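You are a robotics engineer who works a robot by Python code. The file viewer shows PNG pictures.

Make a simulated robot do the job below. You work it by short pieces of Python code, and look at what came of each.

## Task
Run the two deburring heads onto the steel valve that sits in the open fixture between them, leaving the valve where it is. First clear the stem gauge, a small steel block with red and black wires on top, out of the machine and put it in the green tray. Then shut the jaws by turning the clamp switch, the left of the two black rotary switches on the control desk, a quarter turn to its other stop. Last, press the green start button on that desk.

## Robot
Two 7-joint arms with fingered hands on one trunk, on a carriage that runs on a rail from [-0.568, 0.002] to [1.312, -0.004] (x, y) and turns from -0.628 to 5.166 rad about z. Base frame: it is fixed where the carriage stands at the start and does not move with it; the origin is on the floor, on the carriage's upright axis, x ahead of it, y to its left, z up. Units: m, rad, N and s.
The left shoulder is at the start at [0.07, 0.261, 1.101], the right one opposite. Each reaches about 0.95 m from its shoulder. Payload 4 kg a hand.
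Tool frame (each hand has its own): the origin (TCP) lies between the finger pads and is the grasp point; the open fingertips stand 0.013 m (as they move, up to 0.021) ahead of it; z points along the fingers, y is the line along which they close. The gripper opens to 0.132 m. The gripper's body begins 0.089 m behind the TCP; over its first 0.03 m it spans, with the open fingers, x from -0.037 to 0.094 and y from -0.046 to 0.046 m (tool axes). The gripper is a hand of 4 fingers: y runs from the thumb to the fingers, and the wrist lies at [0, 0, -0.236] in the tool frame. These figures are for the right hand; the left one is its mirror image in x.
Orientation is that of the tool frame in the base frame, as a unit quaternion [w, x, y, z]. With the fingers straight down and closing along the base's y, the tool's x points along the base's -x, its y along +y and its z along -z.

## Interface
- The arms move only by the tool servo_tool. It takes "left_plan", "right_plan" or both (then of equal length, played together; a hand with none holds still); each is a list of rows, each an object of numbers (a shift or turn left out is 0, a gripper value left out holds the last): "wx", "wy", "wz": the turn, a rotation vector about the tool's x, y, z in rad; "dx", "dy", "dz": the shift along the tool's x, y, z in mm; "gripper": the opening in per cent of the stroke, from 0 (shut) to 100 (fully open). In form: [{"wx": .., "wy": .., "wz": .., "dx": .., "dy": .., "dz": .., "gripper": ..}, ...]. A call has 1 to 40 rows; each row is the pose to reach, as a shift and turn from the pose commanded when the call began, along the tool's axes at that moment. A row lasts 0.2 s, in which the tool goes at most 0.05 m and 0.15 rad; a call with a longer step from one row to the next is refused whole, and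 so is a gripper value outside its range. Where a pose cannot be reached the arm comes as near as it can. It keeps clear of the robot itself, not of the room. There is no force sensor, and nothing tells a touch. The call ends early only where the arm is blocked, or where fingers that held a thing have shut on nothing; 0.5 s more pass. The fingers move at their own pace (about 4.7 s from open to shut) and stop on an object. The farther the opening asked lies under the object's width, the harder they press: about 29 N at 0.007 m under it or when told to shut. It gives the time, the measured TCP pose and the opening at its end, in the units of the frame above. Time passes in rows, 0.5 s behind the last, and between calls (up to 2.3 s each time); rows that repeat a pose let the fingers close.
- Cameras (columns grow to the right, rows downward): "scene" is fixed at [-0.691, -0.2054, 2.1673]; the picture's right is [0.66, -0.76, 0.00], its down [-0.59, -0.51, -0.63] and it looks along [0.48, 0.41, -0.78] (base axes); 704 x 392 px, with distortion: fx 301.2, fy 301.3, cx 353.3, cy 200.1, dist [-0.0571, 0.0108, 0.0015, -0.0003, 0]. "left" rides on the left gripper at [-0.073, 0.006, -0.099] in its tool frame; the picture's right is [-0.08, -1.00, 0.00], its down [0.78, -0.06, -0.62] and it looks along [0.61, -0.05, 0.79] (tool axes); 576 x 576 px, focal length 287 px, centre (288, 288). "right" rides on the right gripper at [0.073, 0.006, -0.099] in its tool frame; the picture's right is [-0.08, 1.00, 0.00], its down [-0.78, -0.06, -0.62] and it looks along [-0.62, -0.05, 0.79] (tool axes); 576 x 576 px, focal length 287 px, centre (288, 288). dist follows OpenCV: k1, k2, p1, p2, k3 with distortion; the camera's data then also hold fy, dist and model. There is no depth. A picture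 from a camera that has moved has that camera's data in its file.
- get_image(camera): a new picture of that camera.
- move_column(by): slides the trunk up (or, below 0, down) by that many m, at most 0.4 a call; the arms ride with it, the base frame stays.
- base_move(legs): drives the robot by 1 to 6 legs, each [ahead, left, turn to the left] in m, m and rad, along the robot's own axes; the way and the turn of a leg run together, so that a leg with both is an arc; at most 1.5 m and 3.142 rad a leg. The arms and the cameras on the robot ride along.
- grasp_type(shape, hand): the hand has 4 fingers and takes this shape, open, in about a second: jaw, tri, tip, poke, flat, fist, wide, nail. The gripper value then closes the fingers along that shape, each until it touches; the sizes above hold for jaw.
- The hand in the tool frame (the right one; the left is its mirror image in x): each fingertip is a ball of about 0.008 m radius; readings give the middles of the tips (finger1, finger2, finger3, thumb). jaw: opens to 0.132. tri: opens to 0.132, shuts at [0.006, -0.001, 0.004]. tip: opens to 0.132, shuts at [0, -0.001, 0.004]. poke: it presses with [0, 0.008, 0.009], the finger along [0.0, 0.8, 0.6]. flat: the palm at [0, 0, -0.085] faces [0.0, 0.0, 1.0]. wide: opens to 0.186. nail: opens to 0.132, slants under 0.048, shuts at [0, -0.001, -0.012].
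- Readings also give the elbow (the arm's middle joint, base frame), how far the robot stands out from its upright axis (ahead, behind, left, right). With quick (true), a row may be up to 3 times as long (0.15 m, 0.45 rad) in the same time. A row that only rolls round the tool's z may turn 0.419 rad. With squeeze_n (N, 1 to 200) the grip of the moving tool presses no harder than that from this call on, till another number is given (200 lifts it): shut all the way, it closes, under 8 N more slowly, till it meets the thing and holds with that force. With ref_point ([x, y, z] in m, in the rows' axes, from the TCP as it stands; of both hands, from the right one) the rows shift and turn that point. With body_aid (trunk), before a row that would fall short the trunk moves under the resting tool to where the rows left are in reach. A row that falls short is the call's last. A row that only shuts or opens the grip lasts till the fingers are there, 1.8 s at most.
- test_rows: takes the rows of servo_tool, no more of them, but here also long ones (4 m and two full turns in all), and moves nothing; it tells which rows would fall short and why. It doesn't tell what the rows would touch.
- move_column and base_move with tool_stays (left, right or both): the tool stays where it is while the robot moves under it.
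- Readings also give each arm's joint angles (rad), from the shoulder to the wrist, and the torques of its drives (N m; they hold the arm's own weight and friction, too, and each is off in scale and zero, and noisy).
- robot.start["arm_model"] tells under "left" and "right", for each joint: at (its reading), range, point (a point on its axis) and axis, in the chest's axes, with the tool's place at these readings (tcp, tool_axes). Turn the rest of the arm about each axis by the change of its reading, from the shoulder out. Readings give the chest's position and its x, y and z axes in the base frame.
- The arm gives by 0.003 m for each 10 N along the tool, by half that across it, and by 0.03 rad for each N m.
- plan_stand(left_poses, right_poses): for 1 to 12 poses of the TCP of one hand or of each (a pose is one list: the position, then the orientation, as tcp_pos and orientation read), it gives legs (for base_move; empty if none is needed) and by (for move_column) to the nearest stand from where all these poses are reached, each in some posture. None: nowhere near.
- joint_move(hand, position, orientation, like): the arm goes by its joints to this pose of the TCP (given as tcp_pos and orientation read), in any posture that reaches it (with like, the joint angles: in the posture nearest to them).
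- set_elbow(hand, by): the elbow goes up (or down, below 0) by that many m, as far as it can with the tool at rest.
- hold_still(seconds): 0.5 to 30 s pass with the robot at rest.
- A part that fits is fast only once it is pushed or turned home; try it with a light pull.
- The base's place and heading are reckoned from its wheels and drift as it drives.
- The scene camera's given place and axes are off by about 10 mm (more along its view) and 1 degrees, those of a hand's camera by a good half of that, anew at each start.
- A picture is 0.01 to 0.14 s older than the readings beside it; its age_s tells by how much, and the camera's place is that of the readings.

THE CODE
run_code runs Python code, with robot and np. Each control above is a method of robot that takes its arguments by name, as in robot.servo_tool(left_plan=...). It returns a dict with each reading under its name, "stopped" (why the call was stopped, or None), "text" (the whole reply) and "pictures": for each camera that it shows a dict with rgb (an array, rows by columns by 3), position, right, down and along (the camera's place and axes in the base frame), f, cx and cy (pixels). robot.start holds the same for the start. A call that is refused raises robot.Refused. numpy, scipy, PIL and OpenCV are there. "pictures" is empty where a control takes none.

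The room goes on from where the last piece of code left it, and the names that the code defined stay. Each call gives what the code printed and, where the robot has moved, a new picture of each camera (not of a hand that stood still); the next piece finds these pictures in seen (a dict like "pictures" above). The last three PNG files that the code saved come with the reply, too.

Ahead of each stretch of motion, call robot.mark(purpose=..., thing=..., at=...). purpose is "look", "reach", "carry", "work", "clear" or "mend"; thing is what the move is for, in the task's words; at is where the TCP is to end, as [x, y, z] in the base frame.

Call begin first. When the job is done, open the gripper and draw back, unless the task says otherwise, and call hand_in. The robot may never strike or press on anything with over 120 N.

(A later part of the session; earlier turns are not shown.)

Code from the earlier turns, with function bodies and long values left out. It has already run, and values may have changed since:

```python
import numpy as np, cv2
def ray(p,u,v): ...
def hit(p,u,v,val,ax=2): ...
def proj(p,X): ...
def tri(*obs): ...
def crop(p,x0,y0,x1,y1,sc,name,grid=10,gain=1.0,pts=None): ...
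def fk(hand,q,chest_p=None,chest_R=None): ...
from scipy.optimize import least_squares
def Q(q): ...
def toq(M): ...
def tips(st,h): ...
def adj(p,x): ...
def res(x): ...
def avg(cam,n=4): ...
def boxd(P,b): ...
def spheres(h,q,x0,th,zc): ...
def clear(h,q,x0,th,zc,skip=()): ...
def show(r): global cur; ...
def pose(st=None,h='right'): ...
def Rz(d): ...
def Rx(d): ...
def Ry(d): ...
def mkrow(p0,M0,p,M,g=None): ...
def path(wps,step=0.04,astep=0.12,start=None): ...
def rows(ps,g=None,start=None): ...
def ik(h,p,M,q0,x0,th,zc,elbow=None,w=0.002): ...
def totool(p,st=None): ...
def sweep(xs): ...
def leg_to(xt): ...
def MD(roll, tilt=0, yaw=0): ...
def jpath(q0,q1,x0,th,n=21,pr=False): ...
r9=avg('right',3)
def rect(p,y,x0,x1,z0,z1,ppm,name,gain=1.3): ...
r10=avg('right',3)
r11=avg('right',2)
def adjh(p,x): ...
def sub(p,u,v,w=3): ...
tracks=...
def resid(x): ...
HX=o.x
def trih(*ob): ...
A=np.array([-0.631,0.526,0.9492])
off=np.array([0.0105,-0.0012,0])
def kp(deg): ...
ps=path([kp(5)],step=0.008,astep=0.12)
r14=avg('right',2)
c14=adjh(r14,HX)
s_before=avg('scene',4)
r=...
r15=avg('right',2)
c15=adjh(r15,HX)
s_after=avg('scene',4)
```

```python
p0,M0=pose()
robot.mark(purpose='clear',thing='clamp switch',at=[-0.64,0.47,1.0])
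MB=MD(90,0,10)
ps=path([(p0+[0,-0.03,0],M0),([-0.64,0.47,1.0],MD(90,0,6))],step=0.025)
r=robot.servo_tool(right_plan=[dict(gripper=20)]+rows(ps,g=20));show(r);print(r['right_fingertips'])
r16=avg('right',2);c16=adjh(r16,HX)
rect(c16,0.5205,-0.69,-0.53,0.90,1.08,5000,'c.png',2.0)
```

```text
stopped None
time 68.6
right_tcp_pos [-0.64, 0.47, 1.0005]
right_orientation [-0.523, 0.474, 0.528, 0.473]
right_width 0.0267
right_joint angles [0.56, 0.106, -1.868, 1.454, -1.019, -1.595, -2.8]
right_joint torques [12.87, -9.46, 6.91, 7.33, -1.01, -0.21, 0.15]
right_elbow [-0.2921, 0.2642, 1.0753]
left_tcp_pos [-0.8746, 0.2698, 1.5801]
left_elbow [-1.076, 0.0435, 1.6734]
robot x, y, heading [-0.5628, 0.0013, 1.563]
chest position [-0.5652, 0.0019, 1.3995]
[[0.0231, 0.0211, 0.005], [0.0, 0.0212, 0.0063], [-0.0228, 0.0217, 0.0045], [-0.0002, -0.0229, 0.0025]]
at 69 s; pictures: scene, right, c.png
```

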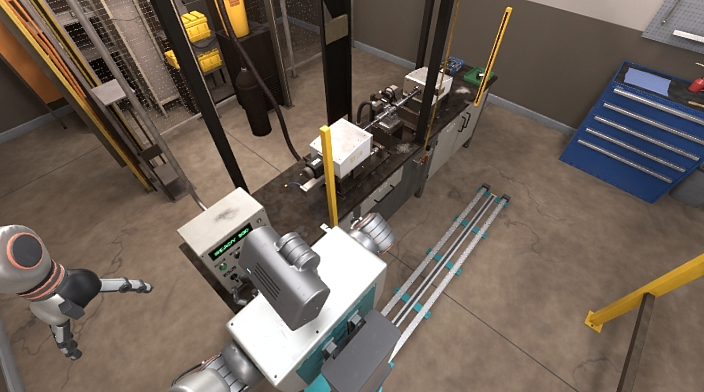

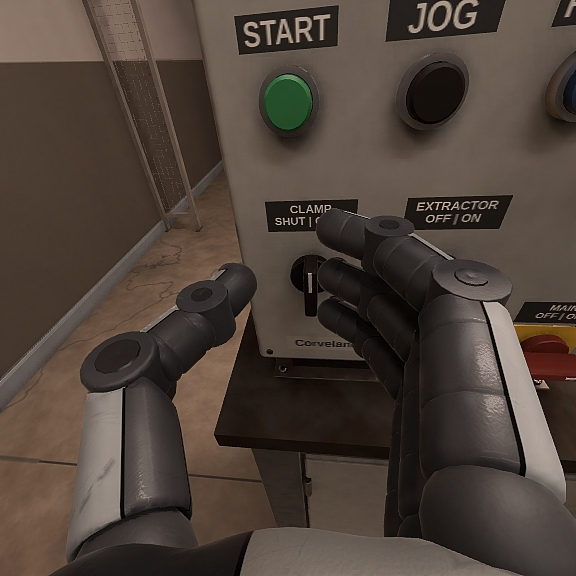

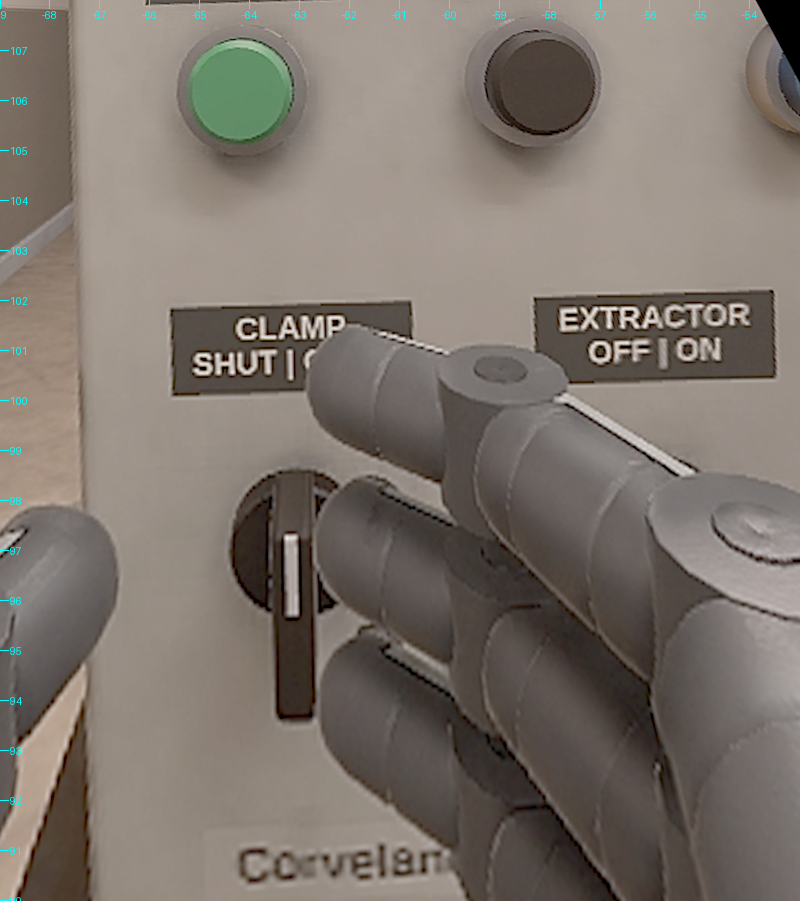

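```python
tracks[0]+=[sub(r15,182,113),sub(r16,264,201)];tracks[0]=[sub(r10,197,158),sub(r11,154,200),sub(r15,344.5,89),sub(r16,358,198),sub(r9,234,250.5)]
tracks[1].append(sub(r15,344,154));tracks[2]+=[sub(r15,200,174),sub(r16,267,232)];tracks[3]+=[sub(r15,182,113),sub(r16,264,201)]
tracks[4]+=[sub(r15,430,75),sub(r16,408,197)];tracks[5].append(sub(r15,420,143))
tracks[6].append(sub(r16,240,55));tracks[7].append(sub(r16,234,15));tracks[8].append(sub(r16,339,47));tracks[9].append(sub(r16,385,42))
o=least_squares(resid,np.zeros(6),loss='soft_l1');HX=o.x;print(HX,np.abs(o.fun).max())
for tk in tracks:print(trih(*tk))
B,e=trih((r10,124,235),(r11,64.5,296.5),(r16,287,103));print('button',B,e)
robot.mark(purpose='reach',thing='green start button',at=(B-[0.007,0.02,0]).tolist())
r=robot.grasp_type(shape='poke',hand='right');show(r);print(r['right_fingertips'])
r17=avg('right',2);crop(adjh(r17,HX),100,100,500,500,2.2,'a.png',20,1.8,tips(cur,'right'))
```

```text
[ 0.0035  0.0079  0.0046 -0.0003 -0.004   0.004 ] 6.10232337101804
(array([-0.6033,  0.5555,  1.004 ]), [0.0016, 0.0002, 0.0005, 0.0008, 0.0013])
(array([-0.6033,  0.5565,  0.9829]), [0.0026, 0.0018, 0.0001, 0.0009])
(array([-0.6624,  0.557 ,  0.9829]), [0.0025, 0.0011, 0.0016, 0.0002])
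(array([-0.6626,  0.5571,  1.0037]), [0.0008, 0.0008, 0.0008, 0.0009])
(array([-0.5732,  0.5572,  1.0038]), [0.0002, 0.0011, 0.0009, 0.0003, 0.0005])
(array([-0.5735,  0.5564,  0.9823]), [0.001, 0.0014, 0.0004, 0.0])
(array([-0.6657,  0.5575,  1.079 ]), [0.0011, 0.0009, 0.0003])
(array([-0.6659,  0.5576,  1.0927]), [0.0011, 0.0008, 0.0005])
(array([-0.6177,  0.5562,  1.0779]), [0.0009, 0.0005, 0.0007])
(array([-0.5961,  0.5599,  1.0784]), [0.001, 0.0008, 0.0006])
(array([-0.5967,  0.5585,  1.093 ]), [0.0009, 0.0009])
(array([-0.6702,  0.5731,  0.8042]), [0.0007, 0.0007])
button [-0.6421  0.5434  1.0586] [0.0011, 0.0009, 0.0003]
stopped None
time 70.2
right_tcp_pos [-0.6399, 0.4699, 1.0001]
right_orientation [-0.524, 0.473, 0.527, 0.473]
right_width 0.0
right_joint angles [0.559, 0.105, -1.869, 1.45, -1.021, -1.595, -2.796]
right_joint torques [13.36, -8.36, 6.84, 7.66, -1.01, -0.12, 0.08]
right_elbow [-0.291, 0.257, 1.0766]
left_tcp_pos [-0.8745, 0.2699, 1.5802]
left_elbow [-1.076, 0.0435, 1.6734]
robot x, y, heading [-0.5628, 0.0013, 1.563]
chest position [-0.5647, 0.0023, 1.3993]
[[0.0233, 0.0108, -0.0317], [-0.0002, 0.0129, -0.0266], [-0.0233, 0.0101, -0.0323], [0.0003, 0.0033, 0.001]]
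at 70 s; pictures: scene, right, a.png
```

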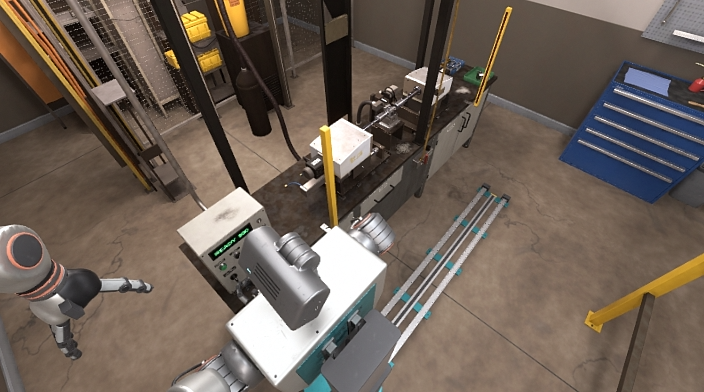

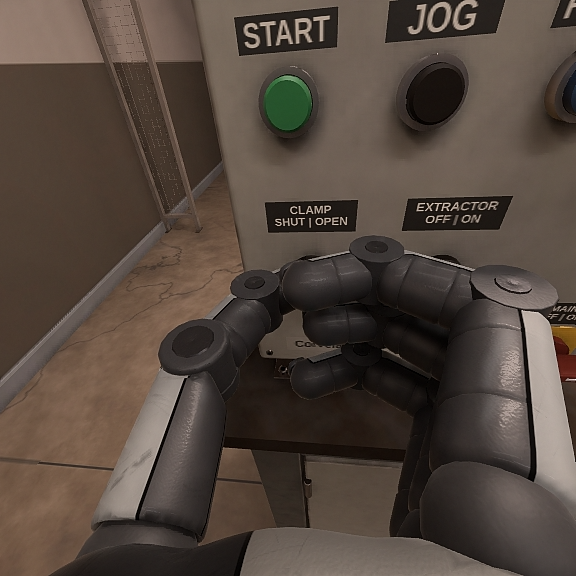

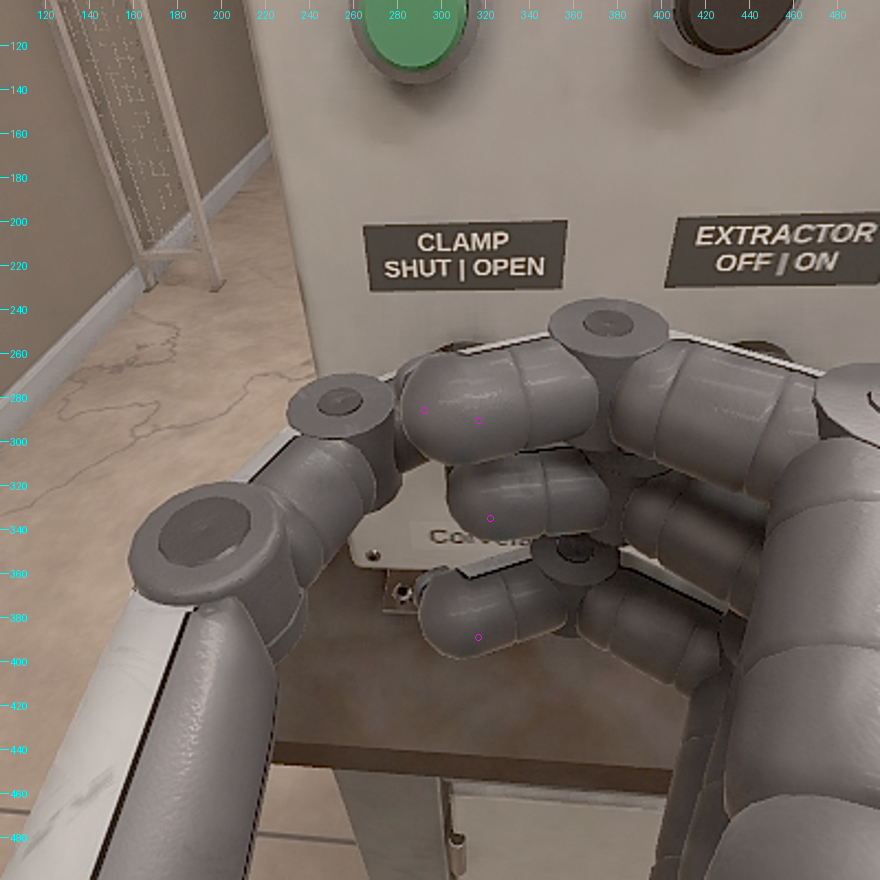

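```python
MB=MD(102,0,10);tipo=np.array([0.0003,0.0033,0.001])
def bp(d): return (B+[-0.001,-0.008+d,0]-MB@tipo,MB)
ps=path([(bp(-0.04)[0]-[0,0,0.008],MB),bp(-0.012)],step=0.025)+[bp(d) for d in(-0.006,-0.001,0.003,0.0065,0.009)]
rw=rows(ps);t=robot.test_rows(right_plan=rw)['text'];print(t)
s_pre=avg('scene',3)
if 'every row' in t:
    robot.mark(purpose='work',thing='green start button',at=bp(0.009)[0].tolist())
    r=robot.servo_tool(right_plan=rw);show(r);print(r['right_fingertips'],tips(cur,'right')[3],bp(0.009)[0])
    s_post=avg('scene',3)
    crop(s_pre,300,60,460,190,6,'a.png',10,1.2);crop(s_post,300,60,460,190,6,'b.png',10,1.2);crop(s_post,195,205,275,295,9,'c.png',10,1.2)
```

```text
every row is in reach
right fingertips at the last pose, as now bent (base frame): [[-0.625, 0.514, 1.079], [-0.628, 0.518, 1.056], [-0.635, 0.512, 1.034], [-0.642, 0.544, 1.058]]
stopped None
time 72.7
right_tcp_pos [-0.6488, 0.5286, 1.0588]
right_orientation [0.587, -0.506, -0.493, -0.395]
right_width 0.0
right_joint angles [0.675, 0.147, -1.775, 1.545, -0.948, -1.443, -2.669]
right_joint torques [23.37, 0.5, 20.0, -0.48, 0.55, -1.4, 0.05]
right_elbow [-0.2748, 0.2979, 1.1077]
left_tcp_pos [-0.8754, 0.2649, 1.5805]
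left_elbow [-1.0801, 0.0456, 1.6693]
robot x, y, heading [-0.5628, 0.0013, 1.563]
chest position [-0.565, -0.0022, 1.4006]
[[0.0231, 0.0112, -0.033], [-0.0004, 0.0113, -0.0331], [-0.0229, 0.0112, -0.0326], [0.0003, 0.0033, 0.001]] [-0.6457  0.5302  1.0584] [-0.6461  0.5429  1.059 ]
at 73 s; pictures: scene, right, left, a.png, b.png, c.png
```

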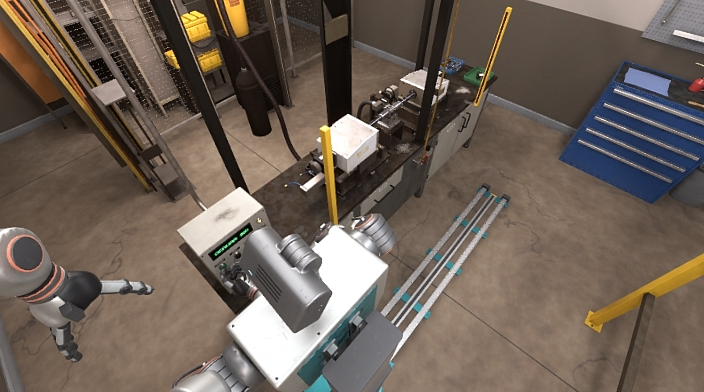

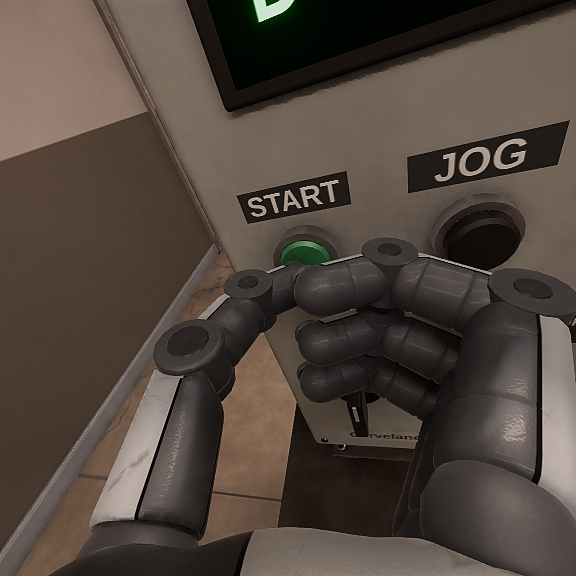

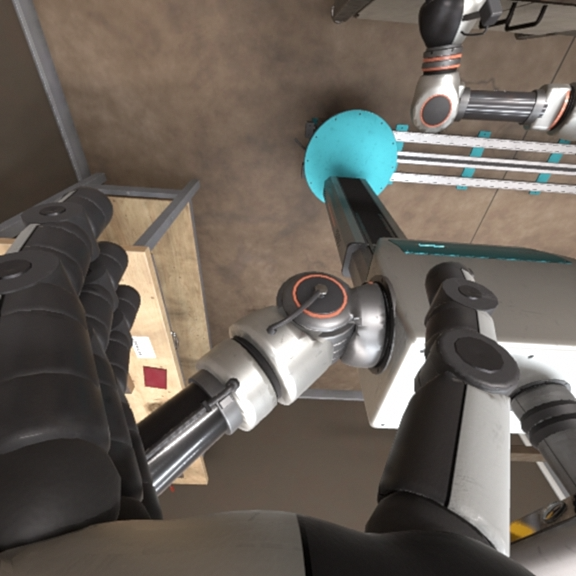

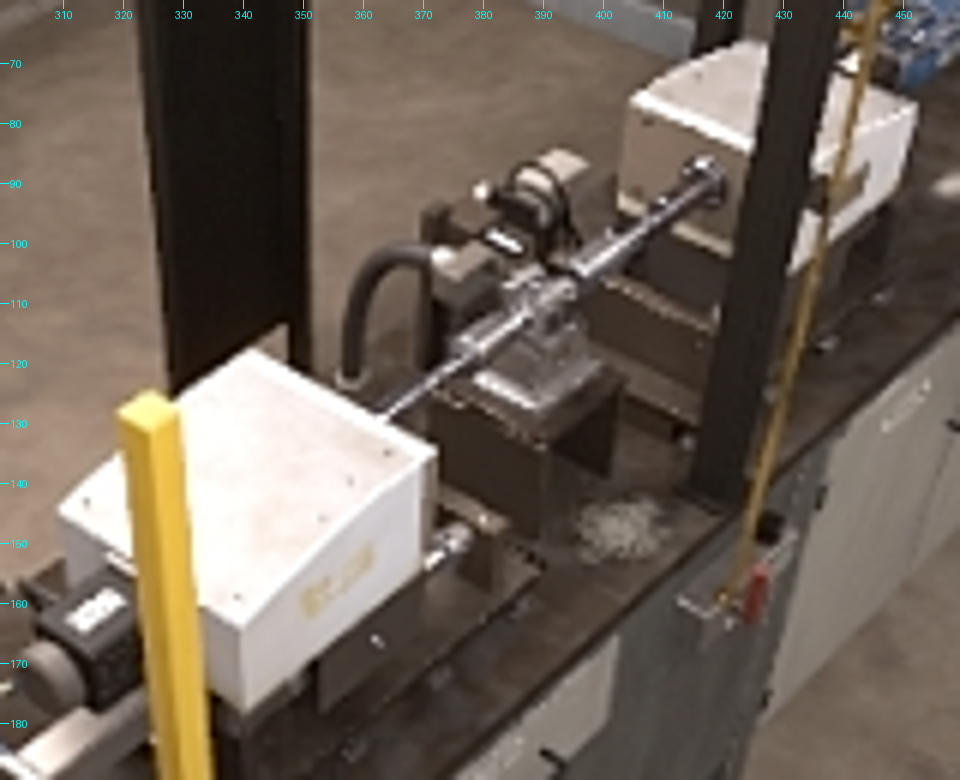

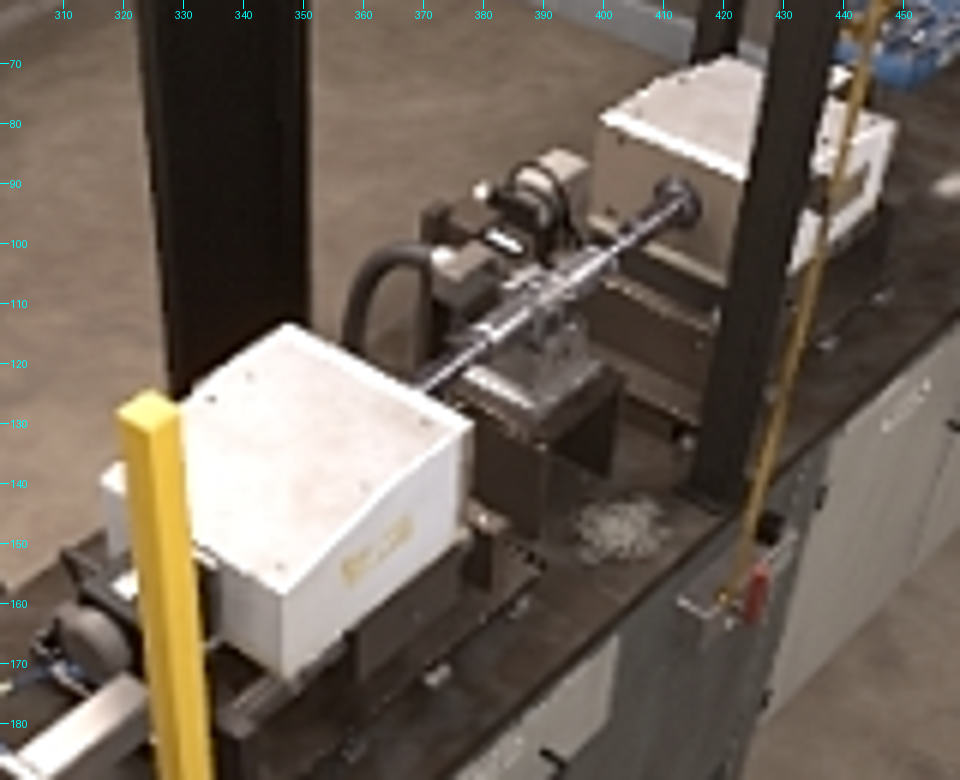

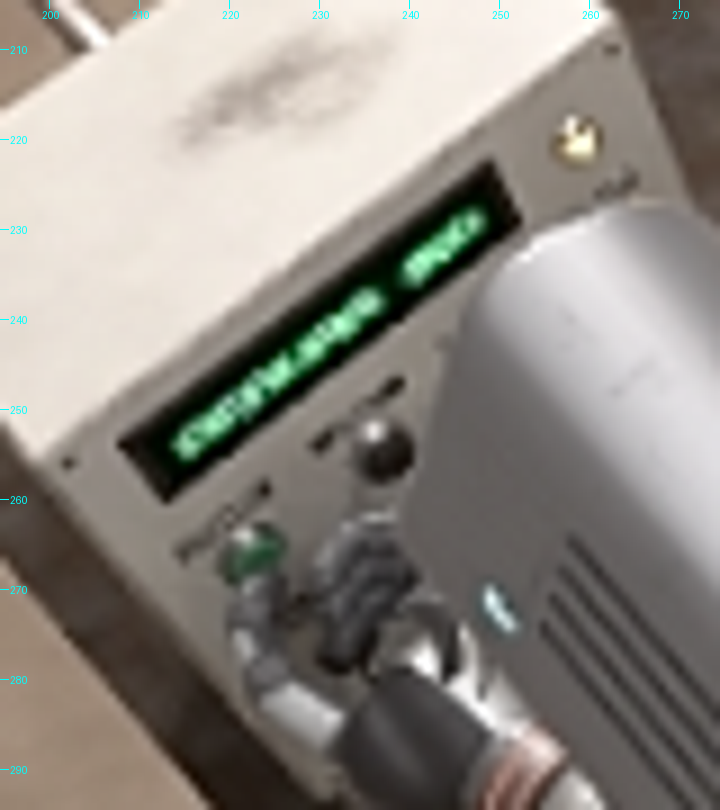

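```python
E=np.array([-0.60,0.37,1.07])
robot.mark(purpose='clear',thing='green start button',at=E.tolist())
st=bp(0.009)
ps=path([bp(-0.04),(E,MB)],step=0.035,start=st);rw=rows(ps,start=st)
t=robot.test_rows(right_plan=rw)['text'];print(t)
r=robot.servo_tool(right_plan=rw);show(r)
r=robot.grasp_type(shape='jaw',hand='right');show(r)
s_end=avg('scene',4);r18=avg('right',2)
crop(s_end,300,55,510,190,5,'a.png',10,1.2);crop(s_end,195,205,275,295,8,'b.png',10,1.2)
rect(adjh(r18,HX),0.553,-0.72,-0.38,0.83,1.2,2400,'c.png',1.5)
```

```text
every row is in reach
right fingertips at the last pose, as now bent (base frame): [[-0.578, 0.34, 1.09], [-0.583, 0.339, 1.067], [-0.587, 0.338, 1.045], [-0.596, 0.372, 1.069]]
stopped None
time 75.3
right_tcp_pos [-0.5986, 0.3702, 1.0683]
right_orientation [0.587, -0.508, -0.491, -0.395]
right_width 0.0
right_joint angles [0.497, 0.244, -1.95, 1.861, -1.176, -1.737, -2.815]
right_joint torques [9.87, -6.57, 5.49, 8.57, -1.05, -0.05, 0.16]
right_elbow [-0.2418, 0.2356, 1.0689]
left_tcp_pos [-0.8744, 0.2695, 1.5805]
left_elbow [-1.0795, 0.0441, 1.6724]
robot x, y, heading [-0.5628, 0.0013, 1.563]
chest position [-0.5634, 0.0024, 1.4004]
stopped None
time 76.3
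right_tcp_pos [-0.5989, 0.3702, 1.0686]
right_orientation [0.587, -0.508, -0.49, -0.396]
right_width 0.1289
right_joint angles [0.499, 0.243, -1.95, 1.859, -1.178, -1.737, -2.815]
right_joint torques [9.82, -6.19, 5.48, 8.8, -1.06, 0.03, 0.05]
right_elbow [-0.2418, 0.2356, 1.0689]
left_tcp_pos [-0.8745, 0.2691, 1.5805]
left_elbow [-1.0795, 0.0441, 1.6724]
robot x, y, heading [-0.5628, 0.0013, 1.563]
chest position [-0.5634, 0.0021, 1.4004]
at 77 s; pictures: scene, right, left, a.png, b.png, c.png
```

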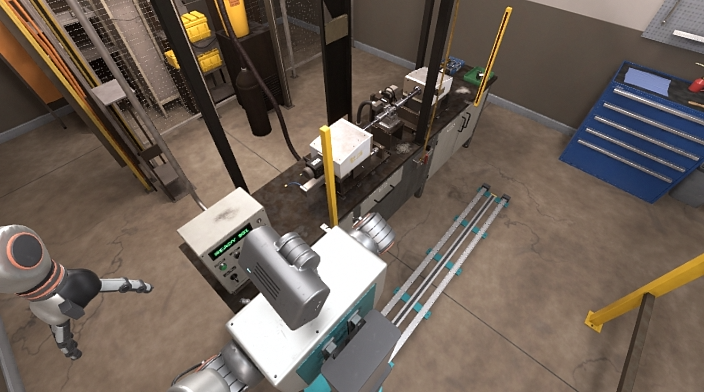

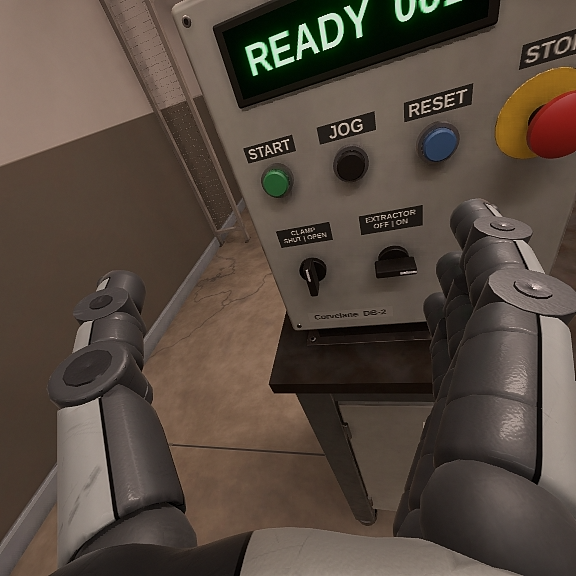

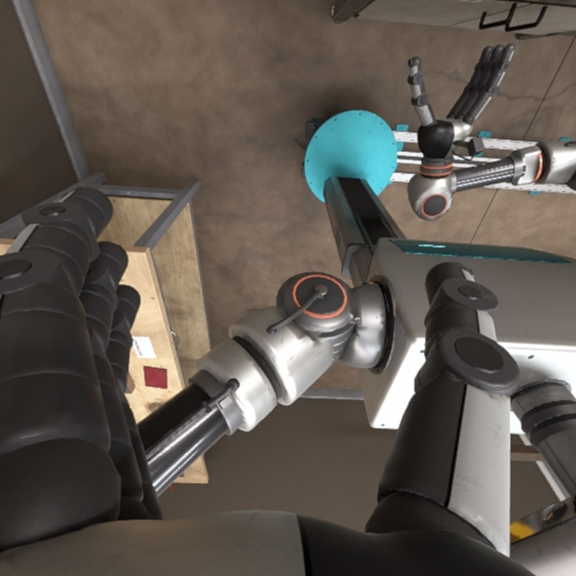

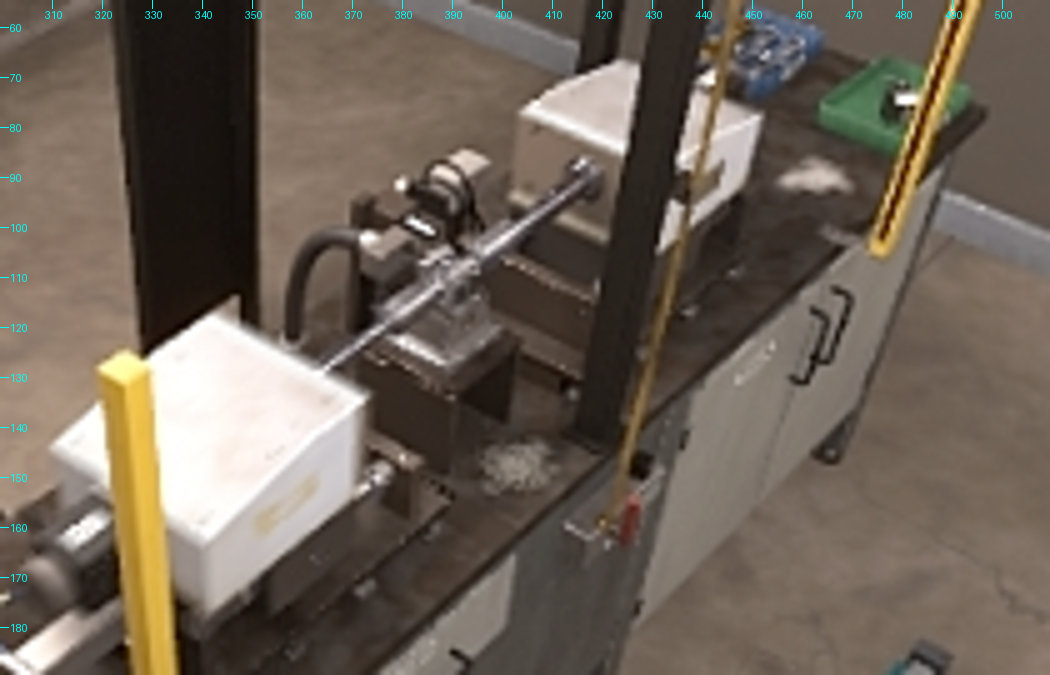

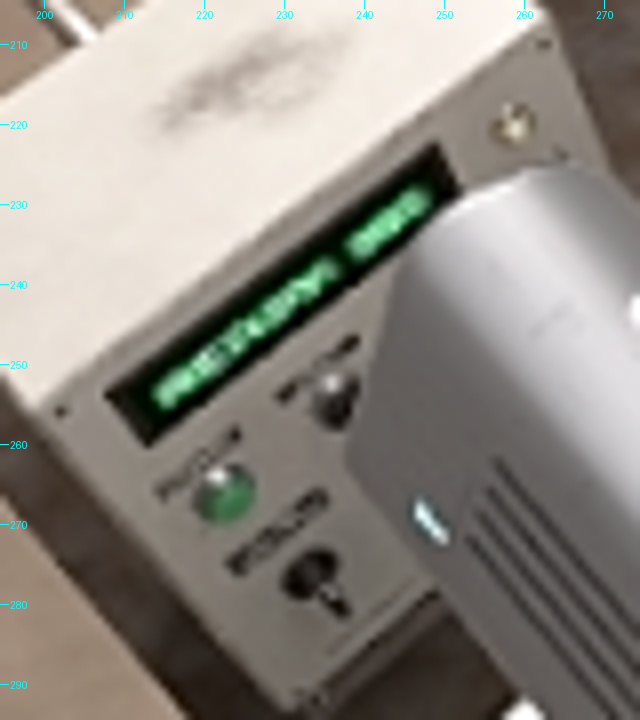

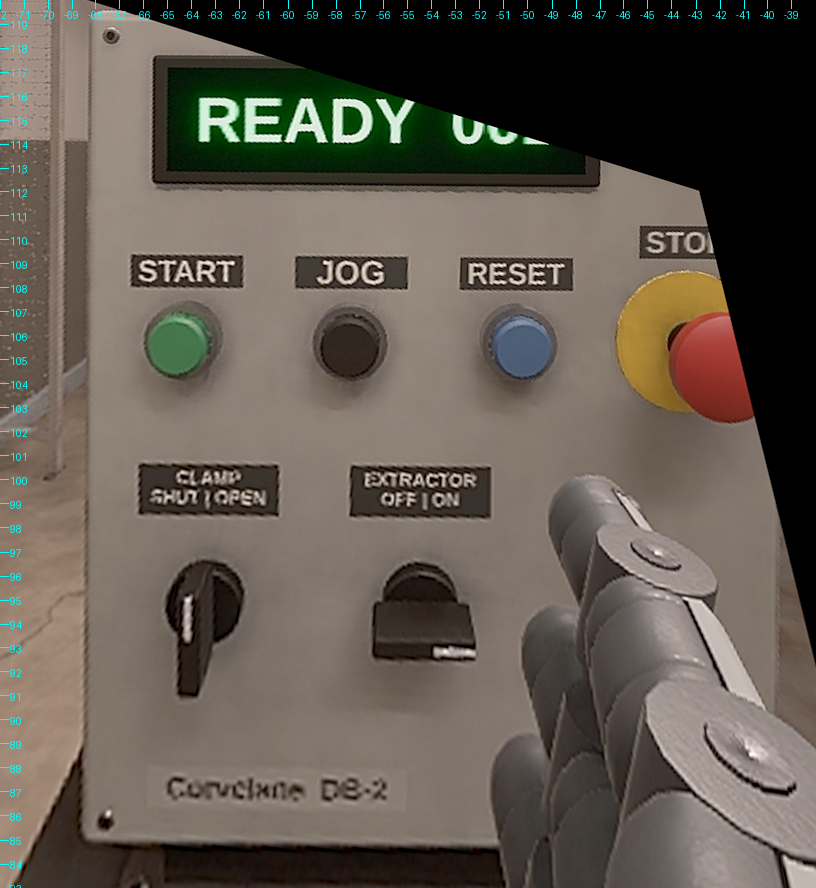

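Request:
hand_in()

```text
Handed in.
```

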